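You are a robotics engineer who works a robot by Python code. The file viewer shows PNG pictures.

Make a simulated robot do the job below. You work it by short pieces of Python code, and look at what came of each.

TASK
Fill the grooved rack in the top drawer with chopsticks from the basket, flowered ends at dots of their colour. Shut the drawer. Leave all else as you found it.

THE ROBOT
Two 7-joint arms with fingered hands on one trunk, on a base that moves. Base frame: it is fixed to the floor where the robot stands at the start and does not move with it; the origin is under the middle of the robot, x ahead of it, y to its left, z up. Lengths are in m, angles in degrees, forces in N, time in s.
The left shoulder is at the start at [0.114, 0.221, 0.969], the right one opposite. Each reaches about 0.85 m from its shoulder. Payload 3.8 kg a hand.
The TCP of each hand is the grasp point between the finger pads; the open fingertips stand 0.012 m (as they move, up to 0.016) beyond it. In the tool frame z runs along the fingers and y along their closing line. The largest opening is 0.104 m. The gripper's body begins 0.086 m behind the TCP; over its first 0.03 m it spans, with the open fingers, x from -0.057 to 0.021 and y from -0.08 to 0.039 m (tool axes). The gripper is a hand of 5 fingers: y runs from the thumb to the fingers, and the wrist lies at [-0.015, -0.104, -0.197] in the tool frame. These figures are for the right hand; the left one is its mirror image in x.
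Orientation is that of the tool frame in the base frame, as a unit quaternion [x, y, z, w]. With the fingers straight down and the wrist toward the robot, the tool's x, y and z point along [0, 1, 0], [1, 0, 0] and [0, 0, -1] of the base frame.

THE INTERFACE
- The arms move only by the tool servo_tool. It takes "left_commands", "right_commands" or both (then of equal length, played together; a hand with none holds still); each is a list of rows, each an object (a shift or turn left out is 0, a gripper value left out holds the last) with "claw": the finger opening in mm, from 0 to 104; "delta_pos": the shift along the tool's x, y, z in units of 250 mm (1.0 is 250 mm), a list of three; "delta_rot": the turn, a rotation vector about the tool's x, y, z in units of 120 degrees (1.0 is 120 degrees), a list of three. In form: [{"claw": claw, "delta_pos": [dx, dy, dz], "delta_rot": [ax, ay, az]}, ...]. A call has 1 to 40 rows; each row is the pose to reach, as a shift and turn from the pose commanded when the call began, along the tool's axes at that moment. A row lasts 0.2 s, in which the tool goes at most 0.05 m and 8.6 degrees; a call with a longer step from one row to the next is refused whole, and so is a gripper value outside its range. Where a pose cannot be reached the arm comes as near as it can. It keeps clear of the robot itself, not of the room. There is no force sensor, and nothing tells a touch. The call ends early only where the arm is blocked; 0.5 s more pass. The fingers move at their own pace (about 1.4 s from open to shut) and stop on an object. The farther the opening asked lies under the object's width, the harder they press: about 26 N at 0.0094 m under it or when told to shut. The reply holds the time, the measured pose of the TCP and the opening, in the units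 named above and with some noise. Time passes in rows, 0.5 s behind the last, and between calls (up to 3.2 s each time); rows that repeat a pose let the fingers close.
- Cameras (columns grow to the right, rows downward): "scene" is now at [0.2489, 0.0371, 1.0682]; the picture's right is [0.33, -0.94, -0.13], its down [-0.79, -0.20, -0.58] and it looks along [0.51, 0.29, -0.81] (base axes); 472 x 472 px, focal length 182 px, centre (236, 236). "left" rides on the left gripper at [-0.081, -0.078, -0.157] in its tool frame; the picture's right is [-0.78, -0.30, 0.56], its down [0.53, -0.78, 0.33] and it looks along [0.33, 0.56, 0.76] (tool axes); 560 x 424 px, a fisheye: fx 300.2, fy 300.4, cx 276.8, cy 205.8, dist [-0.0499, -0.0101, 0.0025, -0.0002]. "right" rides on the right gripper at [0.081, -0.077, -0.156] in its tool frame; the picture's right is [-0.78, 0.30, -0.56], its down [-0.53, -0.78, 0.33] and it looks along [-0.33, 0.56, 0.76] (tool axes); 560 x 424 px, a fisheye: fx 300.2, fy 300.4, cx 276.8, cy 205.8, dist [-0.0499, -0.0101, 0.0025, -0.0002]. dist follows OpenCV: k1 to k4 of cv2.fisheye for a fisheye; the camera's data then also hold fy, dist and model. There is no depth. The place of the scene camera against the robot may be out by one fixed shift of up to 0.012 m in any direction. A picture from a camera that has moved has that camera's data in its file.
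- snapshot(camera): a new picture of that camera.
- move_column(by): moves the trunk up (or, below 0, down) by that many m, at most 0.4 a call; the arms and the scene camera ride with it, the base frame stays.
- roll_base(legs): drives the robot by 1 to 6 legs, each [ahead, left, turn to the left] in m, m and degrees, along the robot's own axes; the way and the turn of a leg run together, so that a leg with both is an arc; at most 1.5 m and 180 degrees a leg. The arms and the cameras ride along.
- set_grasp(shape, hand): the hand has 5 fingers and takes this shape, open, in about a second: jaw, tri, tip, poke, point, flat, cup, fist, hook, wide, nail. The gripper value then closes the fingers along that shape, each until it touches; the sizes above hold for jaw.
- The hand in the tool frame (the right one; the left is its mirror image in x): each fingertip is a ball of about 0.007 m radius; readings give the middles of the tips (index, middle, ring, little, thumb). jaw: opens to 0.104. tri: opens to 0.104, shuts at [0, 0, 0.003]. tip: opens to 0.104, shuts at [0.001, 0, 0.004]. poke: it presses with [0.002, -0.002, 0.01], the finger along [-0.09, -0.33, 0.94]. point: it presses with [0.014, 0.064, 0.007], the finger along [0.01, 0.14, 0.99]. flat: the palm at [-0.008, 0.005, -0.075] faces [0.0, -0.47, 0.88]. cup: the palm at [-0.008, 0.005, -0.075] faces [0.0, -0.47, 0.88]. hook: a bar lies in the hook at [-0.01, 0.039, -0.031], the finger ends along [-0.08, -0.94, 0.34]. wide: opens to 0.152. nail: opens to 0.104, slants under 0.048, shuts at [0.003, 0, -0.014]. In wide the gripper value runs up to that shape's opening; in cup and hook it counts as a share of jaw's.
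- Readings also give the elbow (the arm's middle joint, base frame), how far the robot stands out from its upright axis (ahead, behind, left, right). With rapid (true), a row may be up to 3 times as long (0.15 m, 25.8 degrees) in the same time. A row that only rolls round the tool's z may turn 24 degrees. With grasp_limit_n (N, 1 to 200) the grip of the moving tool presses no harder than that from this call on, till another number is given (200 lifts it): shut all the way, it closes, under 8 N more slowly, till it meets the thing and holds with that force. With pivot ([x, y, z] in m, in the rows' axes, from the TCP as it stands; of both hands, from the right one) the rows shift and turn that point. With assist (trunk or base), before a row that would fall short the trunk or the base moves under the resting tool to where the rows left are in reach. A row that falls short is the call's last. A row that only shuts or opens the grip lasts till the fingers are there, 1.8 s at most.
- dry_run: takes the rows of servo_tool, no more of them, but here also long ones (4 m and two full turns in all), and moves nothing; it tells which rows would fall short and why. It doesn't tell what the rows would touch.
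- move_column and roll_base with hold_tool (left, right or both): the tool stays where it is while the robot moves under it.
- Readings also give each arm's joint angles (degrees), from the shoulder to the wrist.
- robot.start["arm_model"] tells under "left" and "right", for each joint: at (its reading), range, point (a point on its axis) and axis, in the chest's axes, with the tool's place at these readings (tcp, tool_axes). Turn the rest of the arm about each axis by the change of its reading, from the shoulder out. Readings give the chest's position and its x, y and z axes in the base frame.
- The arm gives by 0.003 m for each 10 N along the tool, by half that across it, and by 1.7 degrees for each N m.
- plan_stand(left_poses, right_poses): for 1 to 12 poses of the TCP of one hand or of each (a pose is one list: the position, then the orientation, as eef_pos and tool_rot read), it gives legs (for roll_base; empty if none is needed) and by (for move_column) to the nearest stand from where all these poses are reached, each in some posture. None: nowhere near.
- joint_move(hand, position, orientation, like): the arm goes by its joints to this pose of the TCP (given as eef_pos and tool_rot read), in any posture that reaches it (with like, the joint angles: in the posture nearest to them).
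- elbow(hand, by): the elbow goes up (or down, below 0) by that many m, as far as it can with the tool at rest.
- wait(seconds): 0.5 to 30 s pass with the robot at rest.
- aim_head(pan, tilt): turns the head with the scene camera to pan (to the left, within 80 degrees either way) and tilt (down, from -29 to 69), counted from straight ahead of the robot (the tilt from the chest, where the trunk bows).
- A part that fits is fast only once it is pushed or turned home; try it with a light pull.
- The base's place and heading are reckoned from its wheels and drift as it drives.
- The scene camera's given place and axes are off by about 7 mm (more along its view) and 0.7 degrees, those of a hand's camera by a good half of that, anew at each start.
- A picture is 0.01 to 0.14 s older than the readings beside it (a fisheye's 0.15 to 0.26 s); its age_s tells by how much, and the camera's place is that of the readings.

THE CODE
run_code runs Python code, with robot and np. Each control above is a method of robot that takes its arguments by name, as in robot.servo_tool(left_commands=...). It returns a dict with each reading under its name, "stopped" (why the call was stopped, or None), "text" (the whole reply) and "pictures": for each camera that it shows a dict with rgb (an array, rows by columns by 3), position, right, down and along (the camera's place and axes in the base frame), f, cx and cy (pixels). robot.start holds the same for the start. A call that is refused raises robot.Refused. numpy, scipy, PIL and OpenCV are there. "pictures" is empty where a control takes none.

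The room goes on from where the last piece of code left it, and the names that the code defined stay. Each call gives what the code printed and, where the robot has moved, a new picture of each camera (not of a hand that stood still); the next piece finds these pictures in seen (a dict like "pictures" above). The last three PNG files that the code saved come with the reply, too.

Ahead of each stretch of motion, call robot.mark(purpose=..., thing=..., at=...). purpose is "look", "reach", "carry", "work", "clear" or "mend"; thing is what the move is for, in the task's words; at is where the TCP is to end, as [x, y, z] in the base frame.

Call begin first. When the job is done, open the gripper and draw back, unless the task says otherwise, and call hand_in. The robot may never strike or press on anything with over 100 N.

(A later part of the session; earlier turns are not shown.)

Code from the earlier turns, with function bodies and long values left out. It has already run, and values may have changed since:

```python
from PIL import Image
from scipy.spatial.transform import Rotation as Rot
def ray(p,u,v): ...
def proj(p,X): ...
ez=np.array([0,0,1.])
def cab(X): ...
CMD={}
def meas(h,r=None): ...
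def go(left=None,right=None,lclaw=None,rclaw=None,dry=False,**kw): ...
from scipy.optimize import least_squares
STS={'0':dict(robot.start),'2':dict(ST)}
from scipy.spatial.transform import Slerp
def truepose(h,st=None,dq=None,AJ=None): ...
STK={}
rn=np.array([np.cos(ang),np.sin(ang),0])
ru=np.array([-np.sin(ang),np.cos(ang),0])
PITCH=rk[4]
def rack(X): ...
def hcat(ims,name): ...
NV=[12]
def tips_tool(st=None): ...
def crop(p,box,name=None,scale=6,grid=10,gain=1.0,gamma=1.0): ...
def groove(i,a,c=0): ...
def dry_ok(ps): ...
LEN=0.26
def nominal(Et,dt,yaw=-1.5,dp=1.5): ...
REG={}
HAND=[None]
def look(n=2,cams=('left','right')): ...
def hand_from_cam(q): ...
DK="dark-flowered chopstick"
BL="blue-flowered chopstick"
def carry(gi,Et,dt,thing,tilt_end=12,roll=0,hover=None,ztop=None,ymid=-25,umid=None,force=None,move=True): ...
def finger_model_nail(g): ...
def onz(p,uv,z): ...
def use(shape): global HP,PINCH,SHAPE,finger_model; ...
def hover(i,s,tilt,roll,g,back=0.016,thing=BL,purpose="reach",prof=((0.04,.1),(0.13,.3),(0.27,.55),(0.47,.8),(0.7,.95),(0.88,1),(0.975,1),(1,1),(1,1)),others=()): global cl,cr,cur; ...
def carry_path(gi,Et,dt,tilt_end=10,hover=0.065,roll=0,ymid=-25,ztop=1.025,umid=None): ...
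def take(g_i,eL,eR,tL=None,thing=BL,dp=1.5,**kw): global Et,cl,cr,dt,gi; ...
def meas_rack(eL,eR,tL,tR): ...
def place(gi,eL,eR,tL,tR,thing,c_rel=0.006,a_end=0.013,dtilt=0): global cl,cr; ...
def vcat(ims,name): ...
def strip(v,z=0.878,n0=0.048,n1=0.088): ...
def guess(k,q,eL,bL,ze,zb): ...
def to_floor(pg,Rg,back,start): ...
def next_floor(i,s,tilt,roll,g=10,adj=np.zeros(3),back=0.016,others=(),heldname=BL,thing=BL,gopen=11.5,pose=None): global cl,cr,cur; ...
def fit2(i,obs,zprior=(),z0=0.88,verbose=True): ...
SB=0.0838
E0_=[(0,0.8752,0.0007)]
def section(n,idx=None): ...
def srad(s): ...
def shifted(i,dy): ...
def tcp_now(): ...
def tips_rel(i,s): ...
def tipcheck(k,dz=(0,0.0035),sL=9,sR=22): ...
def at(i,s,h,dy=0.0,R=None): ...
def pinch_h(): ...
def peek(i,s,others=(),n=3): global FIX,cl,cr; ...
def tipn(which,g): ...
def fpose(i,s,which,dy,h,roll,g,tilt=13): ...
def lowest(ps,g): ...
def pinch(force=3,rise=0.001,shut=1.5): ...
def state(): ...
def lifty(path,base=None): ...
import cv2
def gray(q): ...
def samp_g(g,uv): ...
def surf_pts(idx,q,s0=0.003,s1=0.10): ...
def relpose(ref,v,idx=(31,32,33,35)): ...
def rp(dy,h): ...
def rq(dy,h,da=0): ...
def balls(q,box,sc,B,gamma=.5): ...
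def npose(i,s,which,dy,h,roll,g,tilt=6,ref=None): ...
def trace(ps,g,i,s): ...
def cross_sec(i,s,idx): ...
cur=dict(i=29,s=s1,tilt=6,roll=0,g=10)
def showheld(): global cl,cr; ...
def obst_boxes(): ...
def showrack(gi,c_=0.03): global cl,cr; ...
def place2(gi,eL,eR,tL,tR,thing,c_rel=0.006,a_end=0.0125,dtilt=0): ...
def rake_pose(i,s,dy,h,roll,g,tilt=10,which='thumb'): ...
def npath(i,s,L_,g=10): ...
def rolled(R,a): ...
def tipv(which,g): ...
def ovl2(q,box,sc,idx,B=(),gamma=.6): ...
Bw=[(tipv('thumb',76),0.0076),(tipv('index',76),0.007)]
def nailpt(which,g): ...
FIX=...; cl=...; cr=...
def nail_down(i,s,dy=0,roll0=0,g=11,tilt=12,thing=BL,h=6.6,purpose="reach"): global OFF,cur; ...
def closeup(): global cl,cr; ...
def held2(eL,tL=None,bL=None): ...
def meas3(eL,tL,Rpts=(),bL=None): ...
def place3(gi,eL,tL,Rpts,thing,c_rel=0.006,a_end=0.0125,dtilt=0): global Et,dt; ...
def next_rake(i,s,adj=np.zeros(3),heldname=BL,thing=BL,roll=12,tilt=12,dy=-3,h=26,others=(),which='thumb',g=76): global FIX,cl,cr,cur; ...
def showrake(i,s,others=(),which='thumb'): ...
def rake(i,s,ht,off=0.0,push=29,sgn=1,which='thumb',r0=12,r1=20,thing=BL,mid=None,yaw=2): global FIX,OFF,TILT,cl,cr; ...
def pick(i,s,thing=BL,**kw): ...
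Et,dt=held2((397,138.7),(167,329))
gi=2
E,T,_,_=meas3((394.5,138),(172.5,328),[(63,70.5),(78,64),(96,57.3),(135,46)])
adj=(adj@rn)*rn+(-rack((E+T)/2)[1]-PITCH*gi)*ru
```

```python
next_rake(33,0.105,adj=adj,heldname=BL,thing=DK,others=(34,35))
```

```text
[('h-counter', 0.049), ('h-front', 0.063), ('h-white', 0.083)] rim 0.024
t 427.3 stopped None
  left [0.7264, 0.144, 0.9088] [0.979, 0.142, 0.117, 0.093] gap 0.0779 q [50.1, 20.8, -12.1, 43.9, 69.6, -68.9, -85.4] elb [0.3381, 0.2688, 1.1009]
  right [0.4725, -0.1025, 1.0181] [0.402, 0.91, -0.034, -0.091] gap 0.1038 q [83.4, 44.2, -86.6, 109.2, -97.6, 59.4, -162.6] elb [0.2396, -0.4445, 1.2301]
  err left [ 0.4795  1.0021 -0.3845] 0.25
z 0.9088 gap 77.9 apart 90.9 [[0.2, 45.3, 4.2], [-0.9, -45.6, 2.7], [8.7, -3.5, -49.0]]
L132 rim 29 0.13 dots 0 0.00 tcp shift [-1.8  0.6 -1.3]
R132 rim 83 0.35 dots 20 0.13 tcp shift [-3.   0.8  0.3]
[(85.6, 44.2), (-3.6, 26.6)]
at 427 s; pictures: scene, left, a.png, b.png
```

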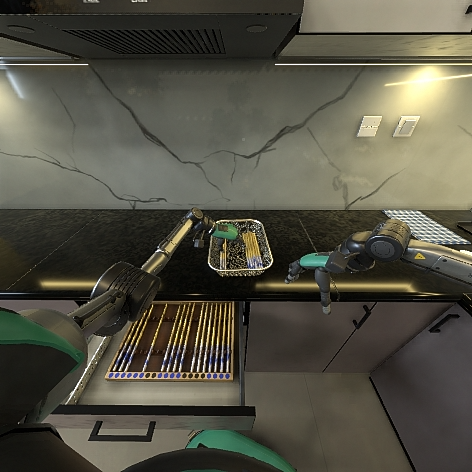

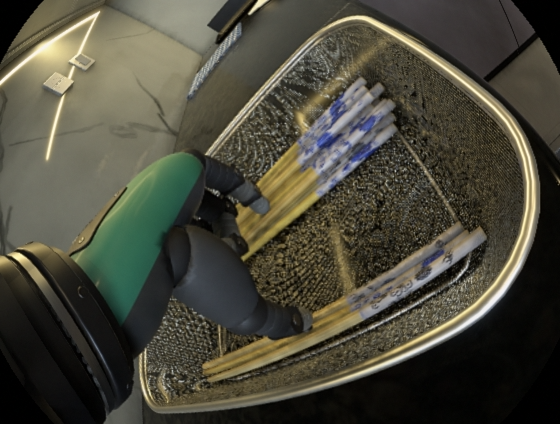

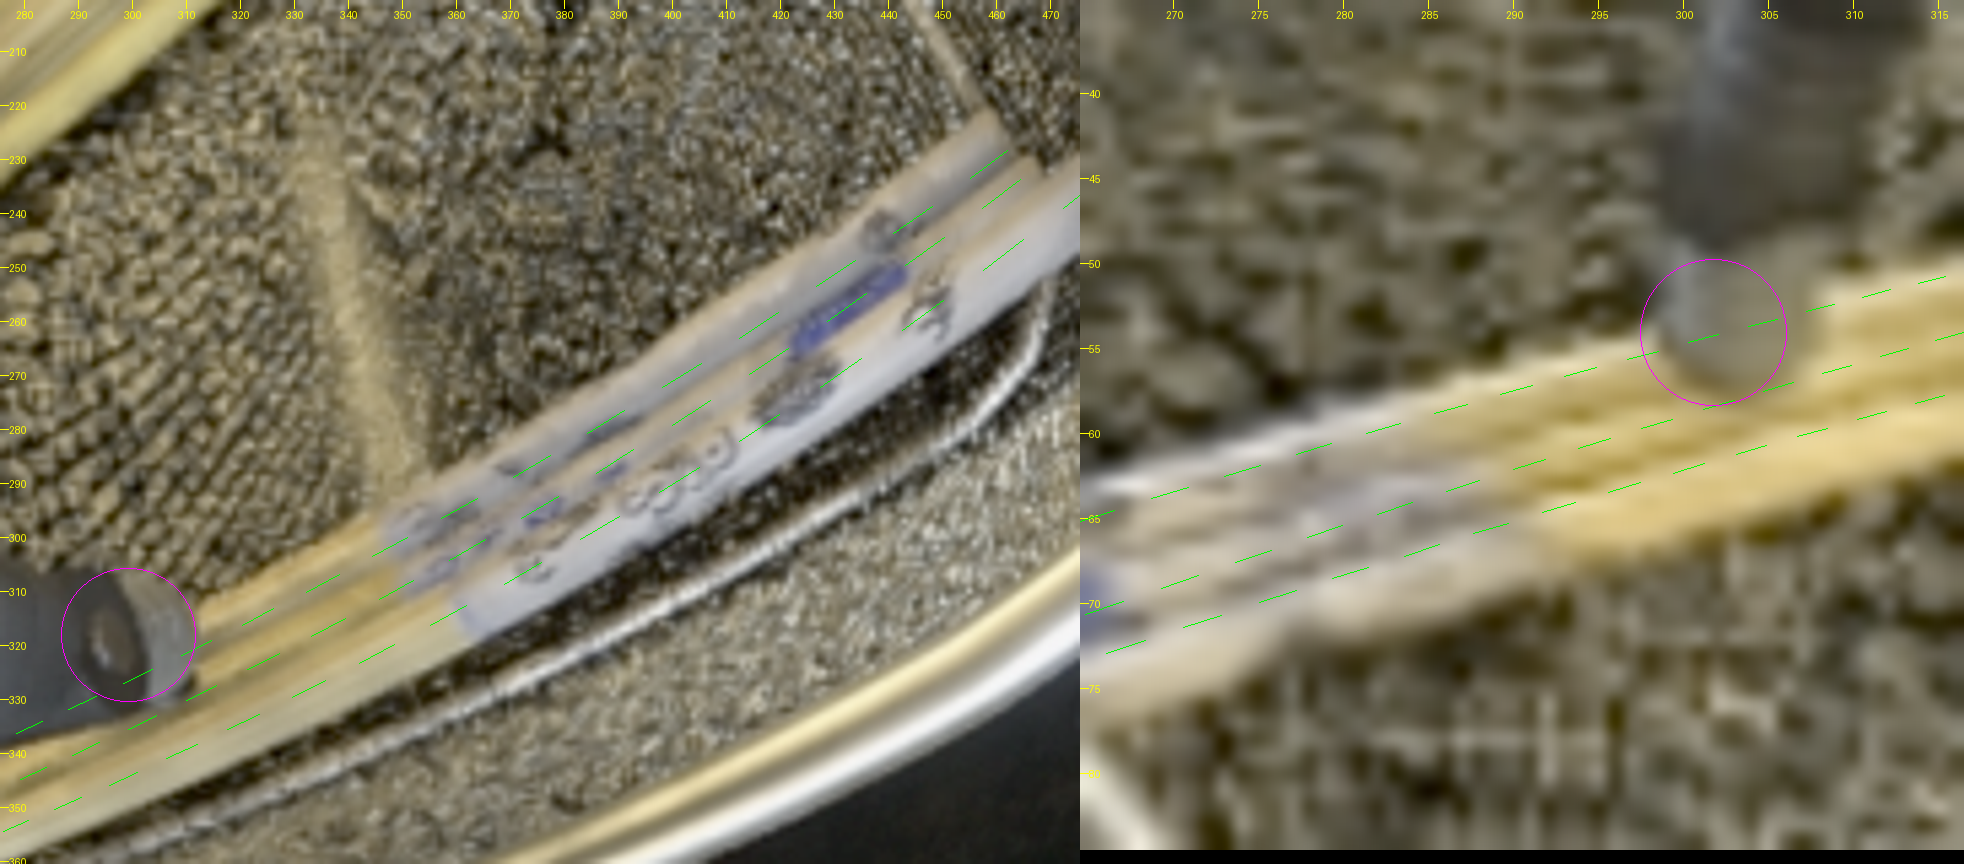

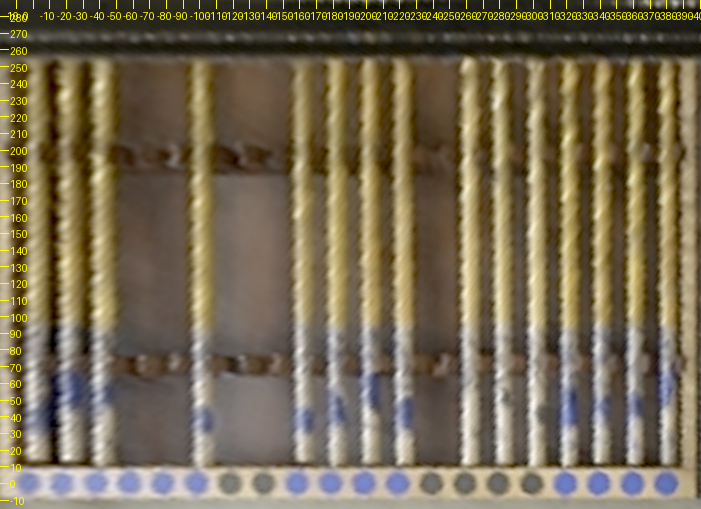

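```python
OFF=[CMD['left'][0]-meas('left')[0]]; TILT=12
trace(npath(33,0.105,[('thumb',-4,14.5,12),('thumb',-1,12.5,12),('thumb',-4,14.5,4),('thumb',-4,14.5,-4)],76),76,33,0.105)
print(Bw)
```

```text
  ip -31.2/31.0  thumb  -4.0/14.5  index  85.4/32.1  dip  97.7/54.3
  ip -28.2/29.0  thumb  -1.0/12.5  index  88.4/30.1  dip 100.7/52.3
  ip -28.7/34.7  thumb  -4.0/14.5  index  87.0/19.4  dip 102.3/39.8
  ip -25.6/37.9  thumb  -4.0/14.5  index  86.8/ 6.7  dip 104.8/24.7
[(array([-0.0007, -0.0458,  0.0024]), 0.0076), (array([0.    , 0.0453, 0.004 ]), 0.007)]
at 427 s; pictures: none, as the robot has not moved
```

```python
rake(33,0.105,6.5,off=-1.0,push=31,r0=12,r1=20,thing=DK)
```

```text
t 432.6 stopped None
  left [0.7331, 0.1447, 0.881] [0.983, 0.145, 0.112, -0.011] gap 0.0113 q [53.6, 18.4, -18.9, 39.4, 59.4, -65.5, -80.4] elb [0.3462, 0.2544, 1.1128]
  right [0.4726, -0.1025, 1.0181] [0.402, 0.91, -0.034, -0.091] gap 0.1038 q [83.4, 44.2, -86.6, 109.2, -97.6, 59.4, -162.6] elb [0.2396, -0.4445, 1.2301]
  err left [2.3464 0.9312 0.9404] 0.36
z 0.8810 gap 11.3 apart 25.6 [[-2.9, 11.7, -12.1], [-2.0, -13.7, -15.0], [8.5, -4.0, -47.2]]
L133 rim 0 0.00 dots 0 0.00 tcp shift [0. 0. 0.]
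R133 rim 89 0.36 dots 20 0.12 tcp shift [-3.   0.8  0.3]
at 433 s; pictures: scene, left, a.png
```

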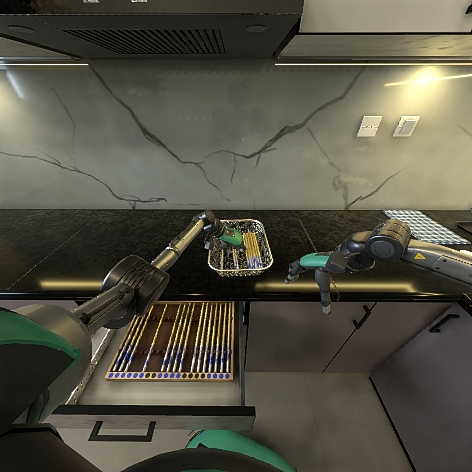

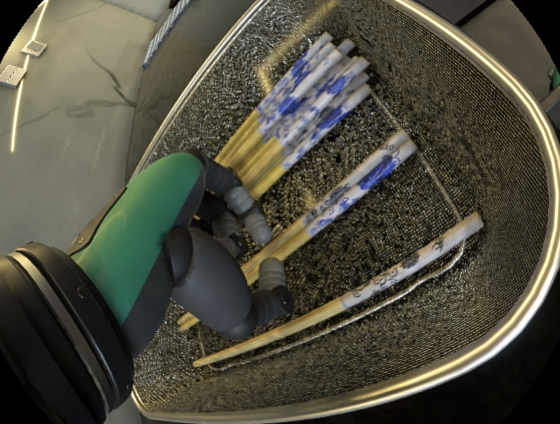

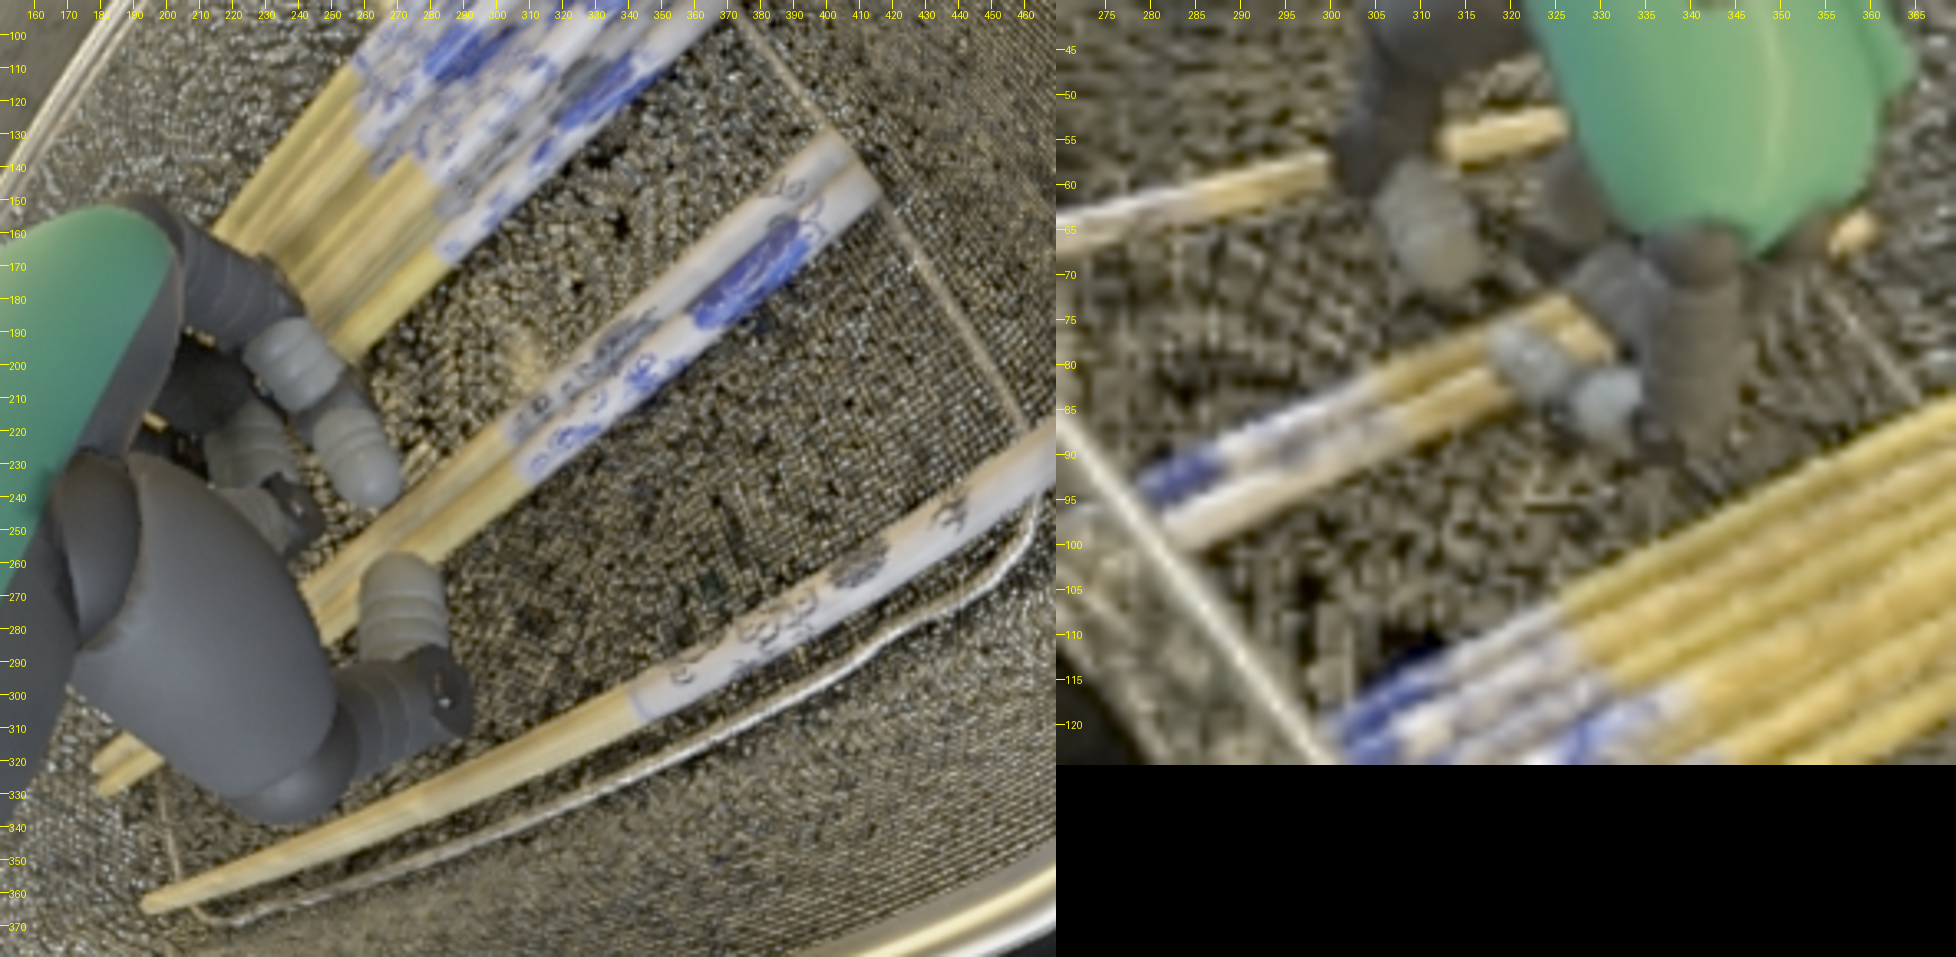

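```python
L,R_=cl,cr
print(E0_)
pr=E0_+[(0.1,0.8768,0.001)]
fit2(33,[(L,403,132.5,0),(L,304,221.5,SB),(R_,307,86.7,SB),(L,179,322,LEN),(R_,285,97.5,None),(R_,316,82.5,None)],pr)
fit2(34,[(L,412,142.5,0),(L,308,233,SB),(R_,305,82.8,SB),(L,181,328.5,LEN),(R_,283,93,None),(R_,316,77.7,None)],pr)
hcat([crop(cl,(420,180,520,280),None,8,10,gamma=.6),crop(cr,(230,20,420,130),None,6,10,gamma=.6)],'a.png')
fit2(35,[(L,480,218.5,0),(L,342,303,SB),(R_,287,61.3,SB),(L,194,364,LEN),(R_,320,54.5,None),(R_,272,65,None)],[])
cross_sec(34,0.1,[35,34,33,30,23])
```

```text
[(0, 0.8752, 0.0007)]
33 E [ 0.0668 -0.2905  0.8752] band [ 0.1501 -0.2818  0.8772] tip [ 0.3253 -0.2636  0.8813] yaw 5.9 chi 5.2
34 E [ 0.0665 -0.2818  0.8756] band [ 0.1498 -0.2736  0.8773] tip [ 0.3252 -0.2564  0.8807] yaw 5.6 chi 3.3
35 E [ 0.0569 -0.2266  0.8827] band [ 0.1407 -0.2239  0.881 ] tip [ 0.3167 -0.2183  0.8774] yaw 1.8 chi 1.5
35: -49.0/9.6  34: 0.0/6.6  33: 8.1/6.5  30: 56.1/6.9  23: 64.7/6.7
at 433 s; pictures: a.png
```

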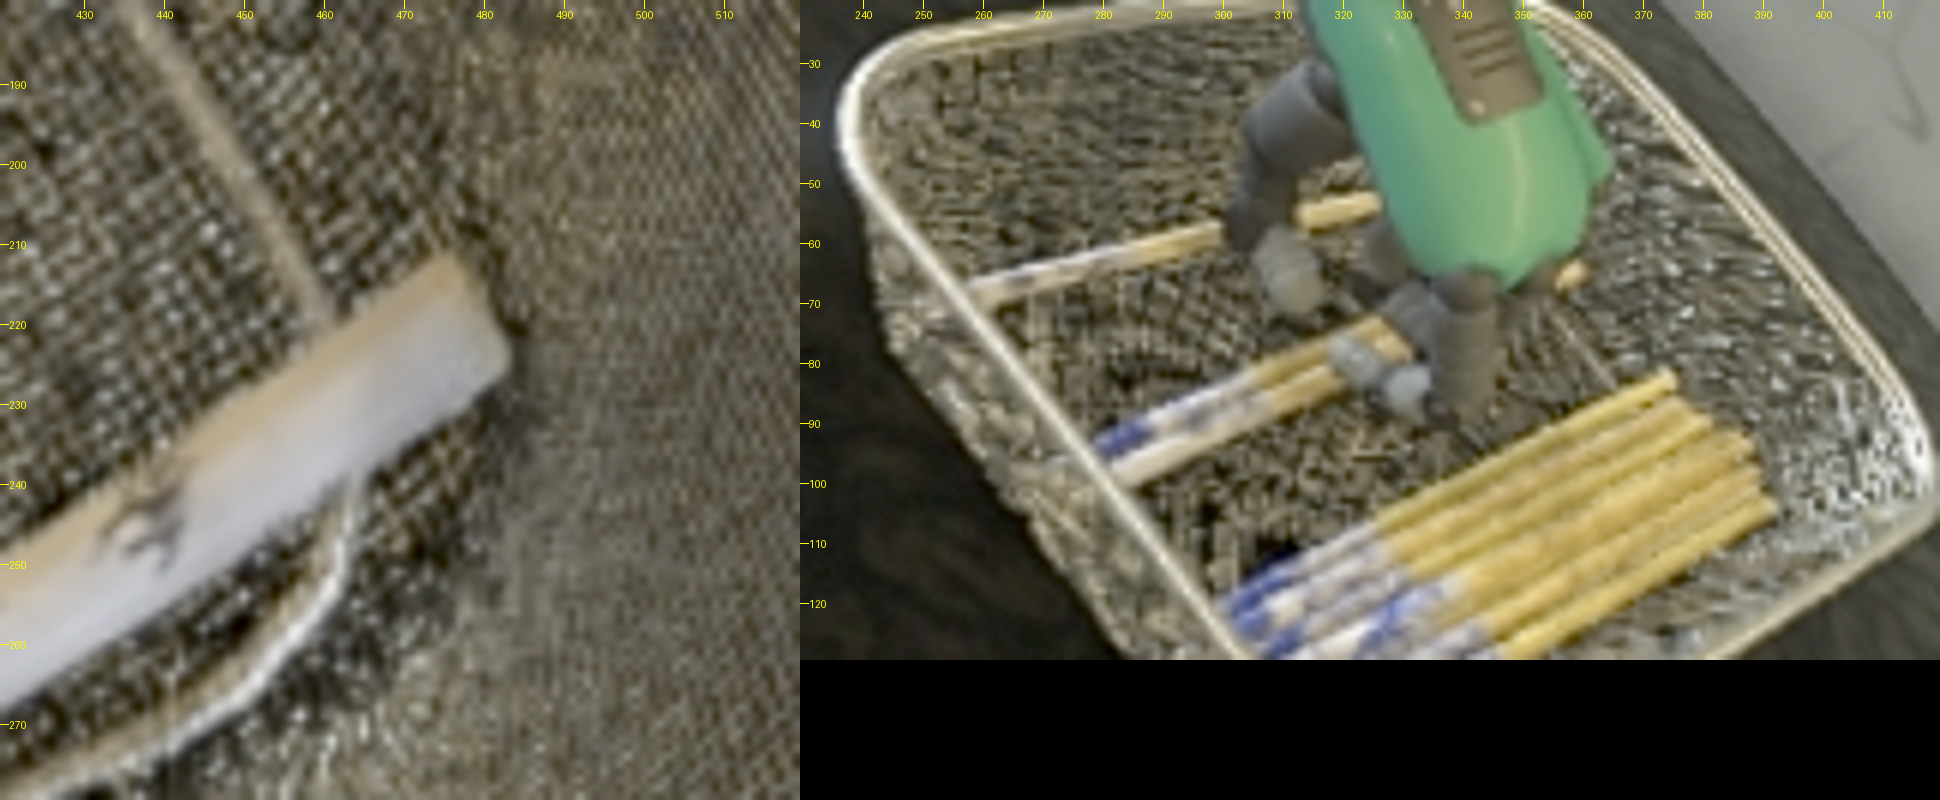

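```python
def shiftL(sh):
    global cl
    cl=dict(cl); cl['position']=np.array(cl['position'])+np.array(sh)/1000; HAND[0]=hand_from_cam(cl)
cl0=cl
for sh in [(0,0,0),(-1.8,0.6,-1.3),(-1.8,0.6,0),(0,0,-1.3)]:
    cl=cl0; shiftL(sh); L=cl; print(sh)
    fit2(33,[(L,403,132.5,0),(L,304,221.5,SB),(R_,307,86.7,SB),(L,179,322,LEN),(R_,285,97.5,None),(R_,316,82.5,None)],pr)
    fit2(34,[(L,412,142.5,0),(L,308,233,SB),(R_,305,82.8,SB),(L,181,328.5,LEN),(R_,283,93,None),(R_,316,77.7,None)],pr)
    print(np.round(proj(cr,HAND[0][0]+HAND[0][1].apply(np.array([[-2.9,11.7,-12.1],[-2.0,-13.7,-15.0]])/1000)),1))
```

```text
(0, 0, 0)
33 E [ 0.0668 -0.2905  0.8752] band [ 0.1501 -0.2818  0.8772] tip [ 0.3253 -0.2636  0.8813] yaw 5.9 chi 5.2
34 E [ 0.0665 -0.2818  0.8756] band [ 0.1498 -0.2736  0.8773] tip [ 0.3252 -0.2564  0.8807] yaw 5.6 chi 3.3
[[322.8  79.4]
 [314.1  67.8]]
(-1.8, 0.6, -1.3)
33 E [ 0.0657 -0.29    0.8747] band [ 0.149  -0.2813  0.8764] tip [ 0.3242 -0.263   0.8799] yaw 6.0 chi 3.4
34 E [ 0.0654 -0.2814  0.8752] band [ 0.1488 -0.2731  0.8765] tip [ 0.3241 -0.2558  0.8793] yaw 5.7 chi 2.3
[[321.5  79.6]
 [312.8  68. ]]
(-1.8, 0.6, 0)
33 E [ 0.0658 -0.2904  0.8748] band [ 0.1491 -0.2816  0.8769] tip [ 0.3243 -0.263   0.8811] yaw 6.0 chi 3.8
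34 E [ 0.0655 -0.2817  0.8753] band [ 0.1488 -0.2733  0.877 ] tip [ 0.3241 -0.2558  0.8804] yaw 5.7 chi 2.3
[[321.9  79.2]
 [313.2  67.5]]
(0, 0, -1.3)
33 E [ 0.0667 -0.2901  0.875 ] band [ 0.15   -0.2816  0.8767] tip [ 0.3253 -0.2636  0.8801] yaw 5.9 chi 4.6
34 E [ 0.0664 -0.2815  0.8755] band [ 0.1498 -0.2734  0.8768] tip [ 0.3251 -0.2563  0.8795] yaw 5.6 chi 3.3
[[322.4  79.9]
 [313.8  68.2]]
at 433 s; pictures: none, as the robot has not moved
```

```python
cl=cl0; shiftL((-1.8,0.6,-1.3)); L=cl
fit2(33,[(L,403,132.5,0),(L,304,221.5,SB),(R_,307,86.7,SB),(L,179,322,LEN),(R_,285,97.5,None),(R_,316,82.5,None)],pr)
fit2(34,[(L,412,142.5,0),(L,308,233,SB),(R_,305,82.8,SB),(L,181,328.5,LEN),(R_,283,93,None),(R_,316,77.7,None)],pr)
fit2(35,[(L,479,218,0),(L,342,303,SB),(R_,287,61.3,SB),(L,194,364,LEN),(R_,320,54.5,None),(R_,272,65,None)],[])
cross_sec(34,0.1,[35,34,33,30,23,22,20])
LSH=[np.array([-1.8,0.6,-1.3])]
def look3():
    """look; where the left picture finds no rim, keep the last shift that was found"""
    global cl,cr
    cl,cr=look(3); v='L'+str(NV[0]); sh=(REG[v][1]-truepose('left',STS[v[1:]])[0])*1000
    if np.abs(sh).max()<0.01: shiftL(LSH[0])
    else: LSH[0]=sh
def to_rake(i,s,dy,h,roll,which='thumb',g=76,thing=BL,others=(),purpose="reach"):
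    global OFF,FIX,cur,TILT
    OFF=[CMD['left'][0]-meas('left')[0]]; TILT=12; p0,R0=CMD['left']; p1,R1=npose(i,s,which,dy,h,roll,g,tilt=12); sl=Slerp([0,1],Rot.concatenate([R0,R1]))
    ps=[(p0+(p1-p0)*np.array([a,a,b]),sl(c)) for a,b,c in[(0.08,0.45,0.12),(0.3,0.9,0.38),(0.6,1.1,0.68),(0.85,1.1,0.9),(0.97,1.03,1),(1,1,1),(1,1,1)]]
    if not dry_ok(ps): return
    cur=dict(i=i,s=s,tilt=12,roll=roll,g=g); robot.mark(purpose=purpose,thing=thing,at=list(p1)); go(left=ps,lclaw=[None]+[g]*6); state(); look3(); FIX=[meas('left')[0]]
    c=proj(cr,STK[i][0]+STK[i][1]*s); x,y=int(c[0]),int(c[1]); e=proj(cl,STK[i][0]+STK[i][1]*0.05); u,v=int(e[0]),int(e[1])
    hcat([ovl2(cl,(u-115,v-75,u+85,v+85),5.4,(i,)+tuple(others),Bw),ovl2(cr,(x-32,y-27,x+20,y+23),17,(i,)+tuple(others),Bw)],'a.png'); print(tips_rel(i,s))
to_rake(33,0.105,-1,24,17,thing=DK,others=(34,30))
```

```text
33 E [ 0.0657 -0.29    0.8747] band [ 0.149  -0.2813  0.8764] tip [ 0.3242 -0.263   0.8799] yaw 6.0 chi 3.4
34 E [ 0.0654 -0.2814  0.8752] band [ 0.1488 -0.2731  0.8765] tip [ 0.3241 -0.2558  0.8793] yaw 5.7 chi 2.3
35 E [ 0.0559 -0.2262  0.8824] band [ 0.1396 -0.2234  0.8803] tip [ 0.3157 -0.2174  0.8759] yaw 1.9 chi 3.0
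35: -49.1/8.8  34: 0.0/5.7  33: 8.1/5.7  30: 56.7/6.9  23: 65.3/6.7  22: 67.7/13.7  20: 85.7/21.0
t 434.2 stopped None
  left [0.7388, 0.0938, 0.9106] [0.97, 0.167, 0.125, 0.126] gap 0.0764 q [50.2, 15.9, -11.2, 42.9, 68.8, -63.6, -83.5] elb [0.3387, 0.2482, 1.0989]
  right [0.4726, -0.1026, 1.0181] [0.402, 0.91, -0.034, -0.091] gap 0.1038 q [83.4, 44.2, -86.6, 109.2, -97.6, 59.4, -162.6] elb [0.2396, -0.4445, 1.2301]
  err left [-0.0281 -0.6204  0.9713] 0.06
z 0.9106 gap 76.4 apart 90.6 [[0.1, 45.2, 3.4], [0.4, -45.4, 3.3], [7.6, -4.4, -46.5]]
L134 rim 10 0.17 dots 0 0.00 tcp shift [-1.1  0.4  0.7]
R134 rim 82 0.37 dots 20 0.11 tcp shift [-3.   0.9  0.4]
[(86.8, 50.5), (-0.1, 24.9)]
at 434 s; pictures: scene, left, a.png
```

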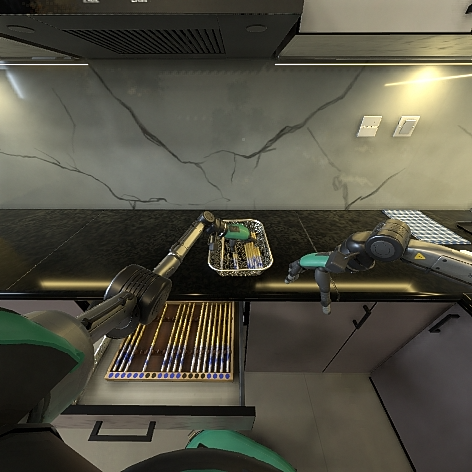

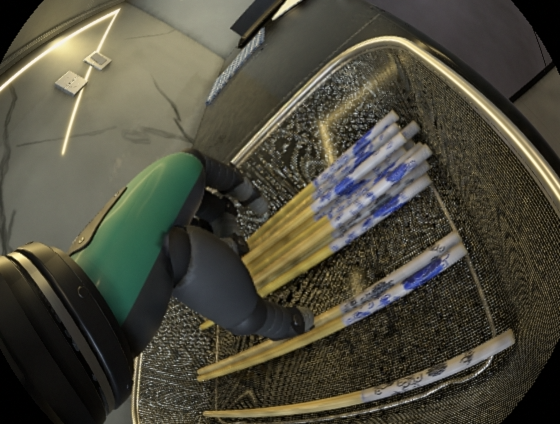

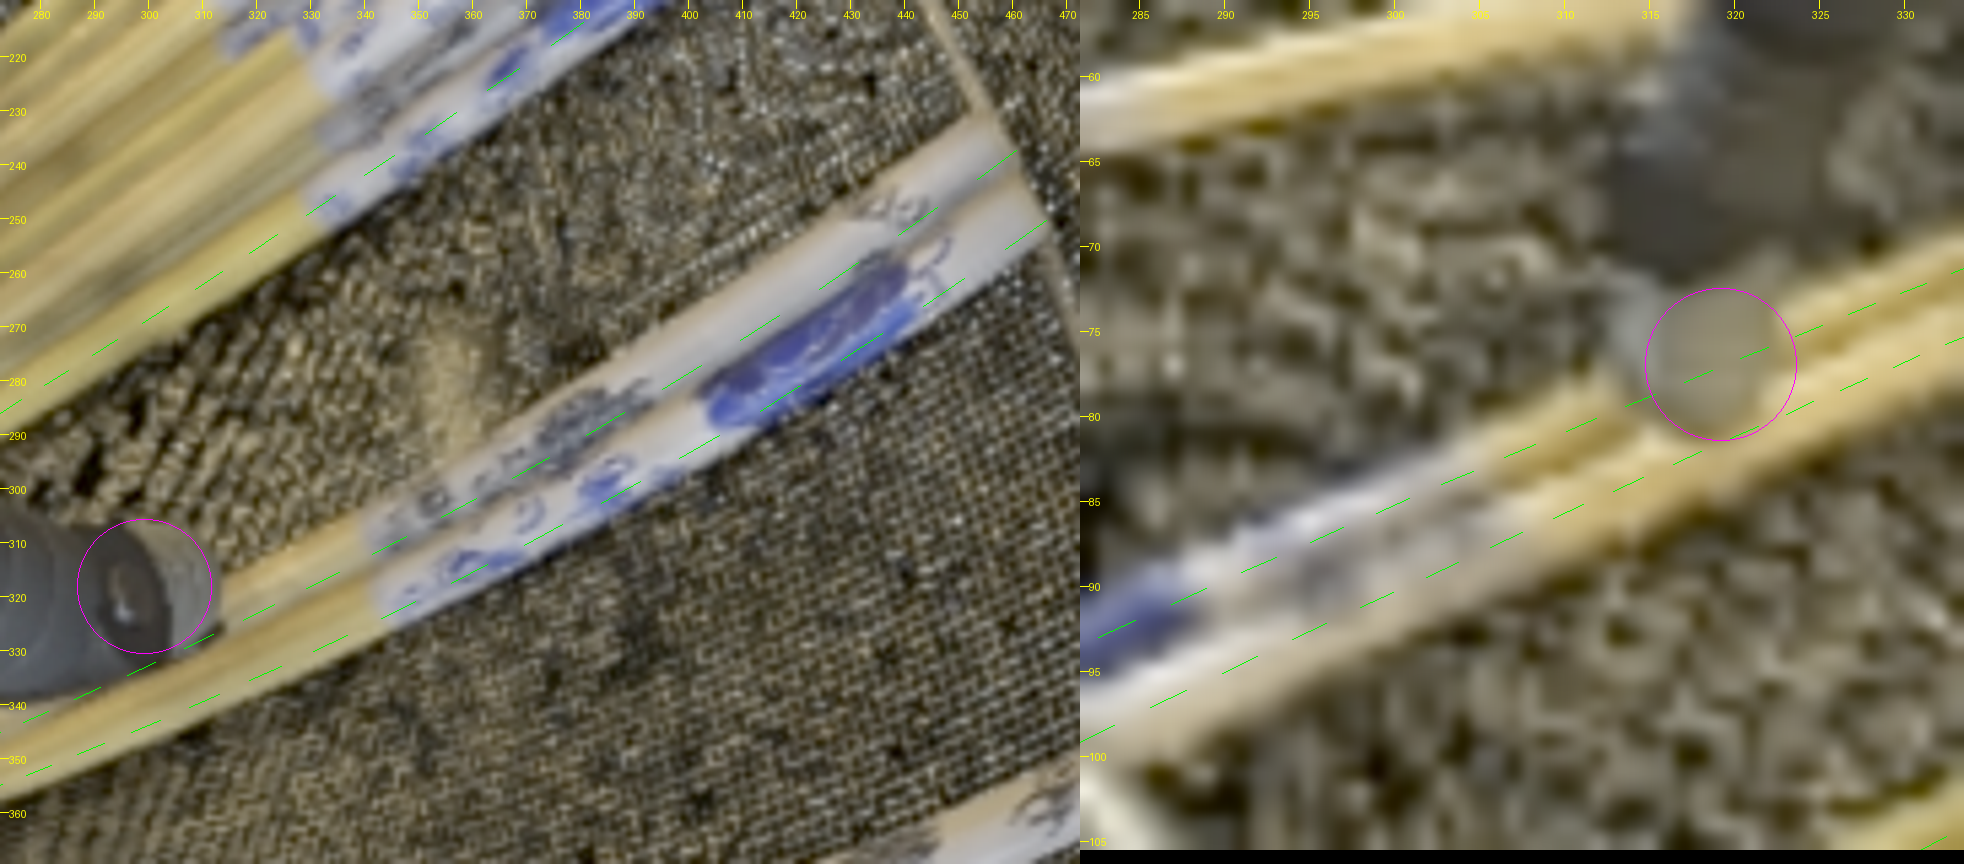

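```python
def fixhand(obsL,tipR=(),sp=0.002):
    """shift of the left hand from known sticks in its picture (i,u,v,s|None) and fingertips in the right picture (which,u,v)"""
    p,R=HAND[0]; tt=tips_tool()
    def f(x):
        r=[x/sp]
        for i,u,v,s_ in obsL:
            E,d=STK[i]; o,w=ray(cl,u,v); o=o+x
            if s_ is None: n=np.cross(w,d); n/=np.linalg.norm(n); r.append([(E-o)@n/0.0005])
            else:
                A=E+d*s_; t=o-A; ax=t@d; t=t-d*ax; t/=np.linalg.norm(t); sg=-1 if (s_==0 and ax<0) or (s_==LEN and ax>0) else 1
                r.append(np.cross(A+sg*t*srad(s_)*0.85-o,w)/0.0006)
        for wh,u,v in tipR: r.append((proj(cr,p+x+R.apply(tt[0 if wh=='index' else 1]))-[u,v])/0.7)
        return np.concatenate(r)
    so=least_squares(f,np.zeros(3),x_scale=0.001); print('shift',np.round(so.x*1000,1),'res',np.round(so.fun[3:],1)); shiftL(so.x*1000)
print(tips_tool())
fixhand([(33,457.5,235.5,0),(33,341,309,SB),(34,465,247.5,0),(34,343.5,321,SB),(34,198,378.5,LEN),(35,513,336.5,0),(35,362,398,SB),(35,204,413,LEN)],[('thumb',317.8,77)])
print(tips_rel(33,0.105))
```

```text
[[ 0.0001  0.0452  0.0034]
 [ 0.0004 -0.0454  0.0033]]
shift [ 0.2  1.3 -0.7] res [-0.2 -2.8  1.3 -1.1  0.4 -1.  -0.3 -1.1  0.4 -0.9  1.4 -1.1  0.4 -1.2  0.7  0.4  0.5 -0.   0.7  3.5  0.8  0.4  0.1  0.7  2.1 -0.2]
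[(85.7, 49.8), (-1.3, 24.3)]
at 434 s; pictures: none, as the robot has not moved
```

```python
def stroke(i,s,L_,mid,yaw=0,thing=BL,which='thumb',g=76,purpose="reach",hfin=23):
    global OFF,FIX,TILT
    OFF=[CMD['left'][0]-meas('left')[0]]; TILT=12
    ps=npath(i,s,[(which,dy,h,ro) for dy,h,ro in L_],g); n1=len(ps); p,R=ps[-1]
    fin=npose(i,s,'mid',mid,hfin,0,11,tilt=12); fin=(fin[0],Rot.from_rotvec(ez*np.radians(yaw))*fin[1]); sl=Slerp([0,1],Rot.concatenate([R,fin[1]]))
    ps+=[(p+(fin[0]-p)*np.array([a,a,b]),sl(c)) for a,b,c in[(0.15,-0.05,0.1),(0.4,0,0.3),(0.7,0.15,0.6),(0.9,0.45,0.85),(1,0.75,1),(1,0.95,1),(1,1,1),(1,1,1)]]
    if not dry_ok(ps): return
    robot.mark(purpose=purpose,thing=thing,at=list(ps[-1][0])); go(left=ps,lclaw=[None]*(n1-1)+[11]*(len(ps)-n1+1)); state(); look3(); FIX=[meas('left')[0]]
    hcat([crop(cl,(150,90,470,380),None,3.3,10,gamma=.6),crop(cr,(270,40,370,125),None,9,5,gamma=.6)],'a.png')
ht=6.0
L_=[(-1.3,ht+14,17),(-1.3,ht+10,17),(-1,ht+8.3,17),(4,ht+8.7,17),(10,ht+8.5,17),(15.5,ht+7.8,17),(17,ht+14,17),(9,ht+16.5,17),(0.5,ht+14.5,17),(-0.5,ht+9.5,17),(1.5,12.3,17),(8,11,18),(15,10.7,19),(20,10.7,20),(21.5,12,20),(20.5,19,20)]
stroke(33,0.105,L_,mid=-8.5,thing=BL)
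```

```text
t 439.5 stopped None
  left [0.7314, 0.1424, 0.8801] [0.983, 0.154, 0.102, -0.014] gap 0.0116 q [54.0, 17.7, -18.6, 38.9, 58.1, -65.7, -78.7] elb [0.3461, 0.2534, 1.115]
  right [0.4726, -0.1025, 1.0181] [0.402, 0.91, -0.034, -0.091] gap 0.1038 q [83.4, 44.2, -86.6, 109.2, -97.6, 59.4, -162.6] elb [0.2396, -0.4445, 1.2301]
  err left [ 0.3311 -1.4303  0.9557] 0.29
z 0.8801 gap 11.6 apart 25.8 [[-2.9, 11.8, -12.8], [-1.7, -13.8, -15.5], [8.7, -4.2, -47.0]]
L135 rim 0 0.00 dots 0 0.00 tcp shift [0. 0. 0.]
R135 rim 90 0.53 dots 20 0.13 tcp shift [-2.9  1.4  0.2]
at 439 s; pictures: scene, left, a.png
```

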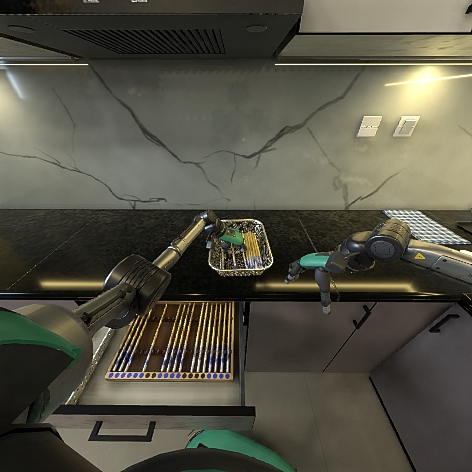

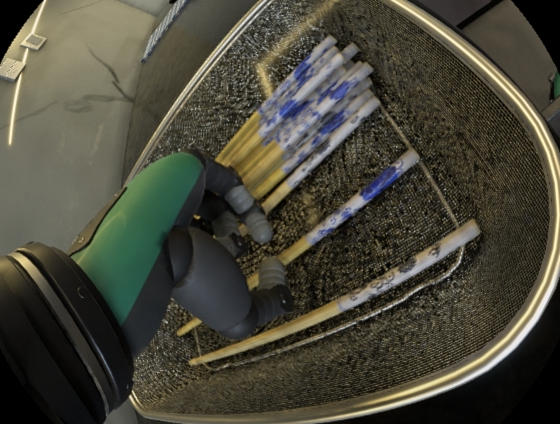

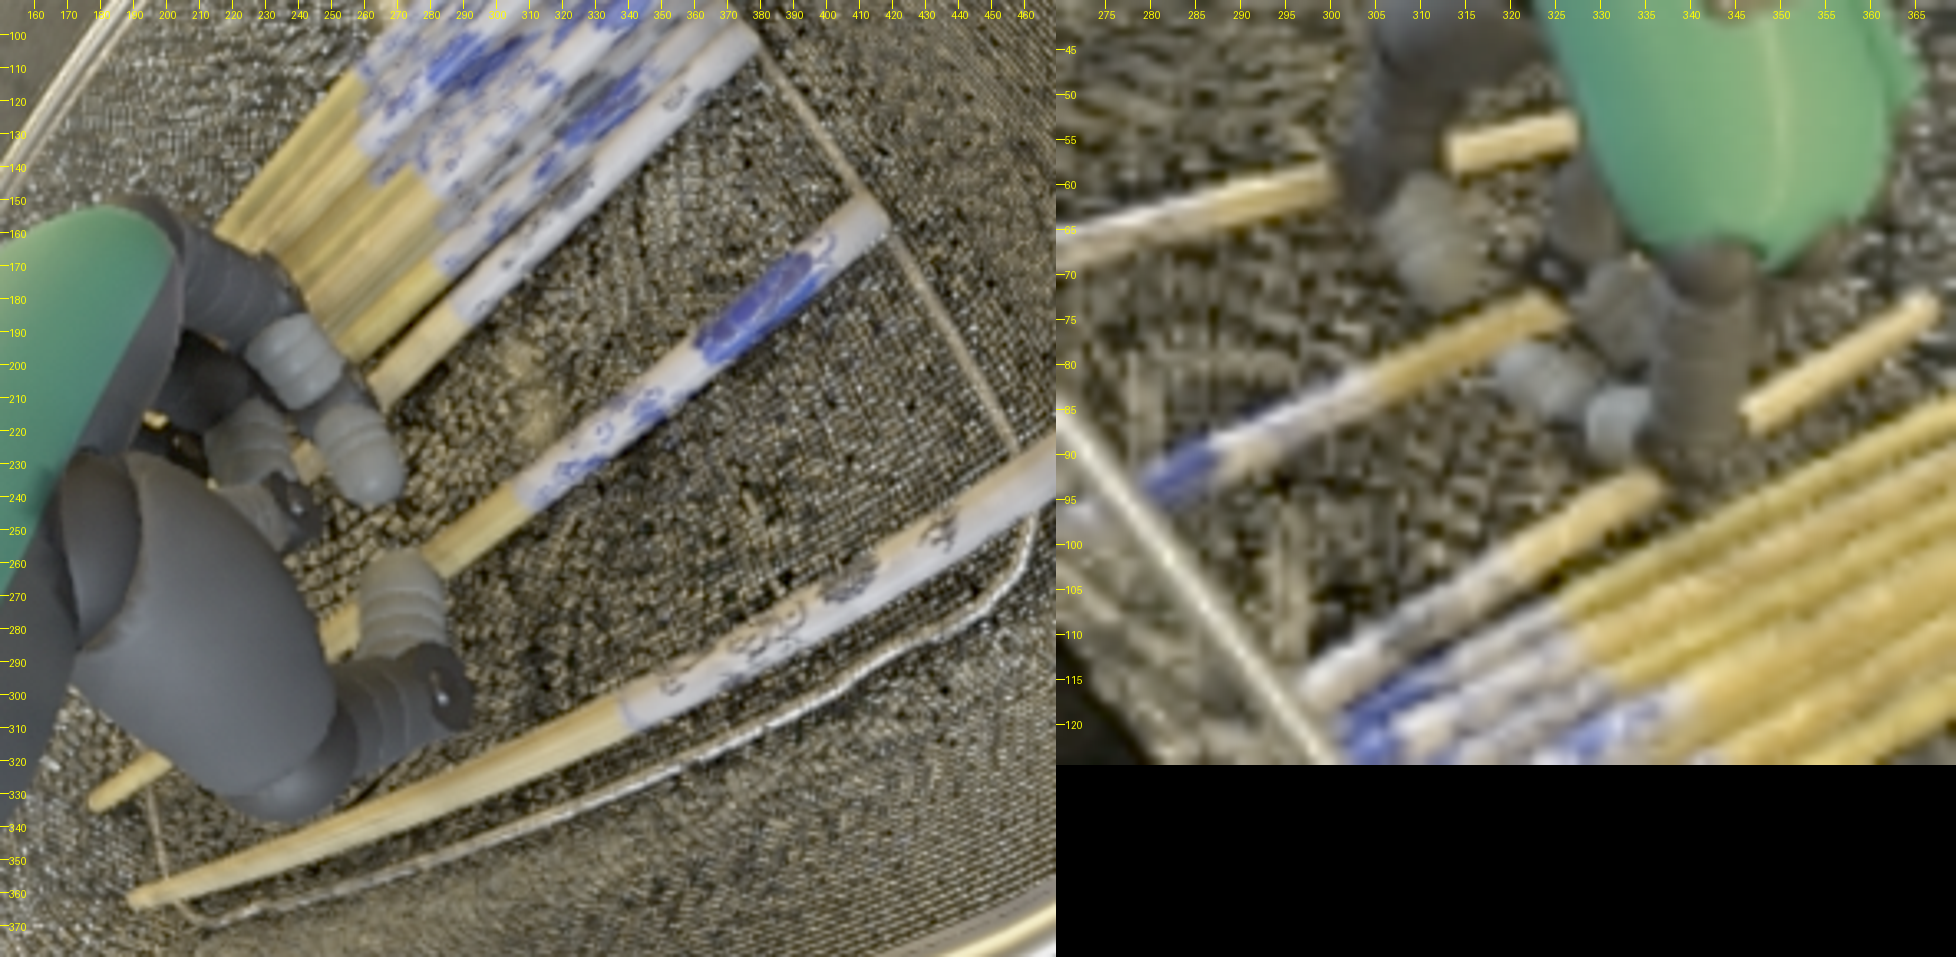

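```python
fixhand([(35,338.5,306,SB),(35,189.5,362,LEN)],[('thumb',313,70),('index',321.5,81)])
L,R_=cl,cr
fit2(34,[(L,414,155,0),(L,309,240,SB),(R_,304.5,82.7,SB),(L,177.5,332.5,LEN),(R_,283,93,None),(R_,320,75.5,None)],pr)
fit2(33,[(L,376,102,0),(L,289,185,SB),(R_,319,104,SB),(R_,367,73.5,LEN),(R_,299,116,None),(R_,335,94,None),(L,266,207,None)],pr)
cross_sec(34,0.1,[35,34,33,30,23,22,20]); print(tips_rel(34,0.099))
```

```text
shift [ 1.2  2.  -2.1] res [-0.3  0.6 -0.2 -0.1  0.1 -0.2  0.4 -1.4  0.6 -0.3]
34 E [ 0.068  -0.2796  0.8733] band [ 0.1512 -0.2701  0.8748] tip [ 0.3262 -0.2501  0.8778] yaw 6.5 chi 3.0
33 E [ 0.0702 -0.3273  0.8718] band [ 0.153  -0.3145  0.8738] tip [ 0.3271 -0.2876  0.878 ] yaw 8.8 chi 6.1
35: -46.0/8.7  34: 0.0/4.1  33: 43.5/3.3  30: 59.8/7.0  23: 68.4/6.8  22: 70.7/13.7  20: 88.9/20.9
[(16.1, 20.4), (-9.5, 23.3)]
at 439 s; pictures: none, as the robot has not moved
```

```python
q0=REG['R134'][0]; q1=REG['R135'][0]
print(q0['position']-q1['position'], np.degrees(np.arccos(np.clip(q0['along']@q1['along'],-1,1))))
def shift_between(a,b,box):
    x0,y0,x1,y1=box; A=a['rgb'][y0:y1,x0:x1].astype(np.float32).mean(2); B=b['rgb'][y0:y1,x0:x1].astype(np.float32).mean(2)
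    w=np.eye(2,3,dtype=np.float32); cc,w=cv2.findTransformECC(A,B,w,cv2.MOTION_TRANSLATION); return np.round(w[:,2],2),round(cc,3)
for box in[(230,20,275,70),(255,80,295,125),(290,125,380,175),(385,70,425,125),(50,60,110,160)]:
    print(box,shift_between(q0,q1,box),shift_between(REG['R132'][0],q0,box))
Image.fromarray(cv2.resize(q1['rgb'],None,fx=3,fy=3,interpolation=cv2.INTER_CUBIC)).save('a.png')
```

```text
[ 0.0001 -0.0006  0.0002] 0.03689427236605148
(230, 20, 275, 70) (array([0.83, 0.62], dtype=float32), 0.969) (array([0.14, 0.16], dtype=float32), 0.96)
(255, 80, 295, 125) (array([-0.38, -0.89], dtype=float32), 0.851) (array([-0.04, -0.15], dtype=float32), 0.825)
(290, 125, 380, 175) (array([0.42, 0.54], dtype=float32), 0.971) (array([-0.02,  0.15], dtype=float32), 0.984)
(385, 70, 425, 125) (array([0.62, 0.48], dtype=float32), 0.929) (array([0.1 , 0.07], dtype=float32), 0.938)
(50, 60, 110, 160) (array([-0., -0.], dtype=float32), 0.999) (array([0.06, 0.03], dtype=float32), 0.999)
at 439 s; pictures: a.png
```

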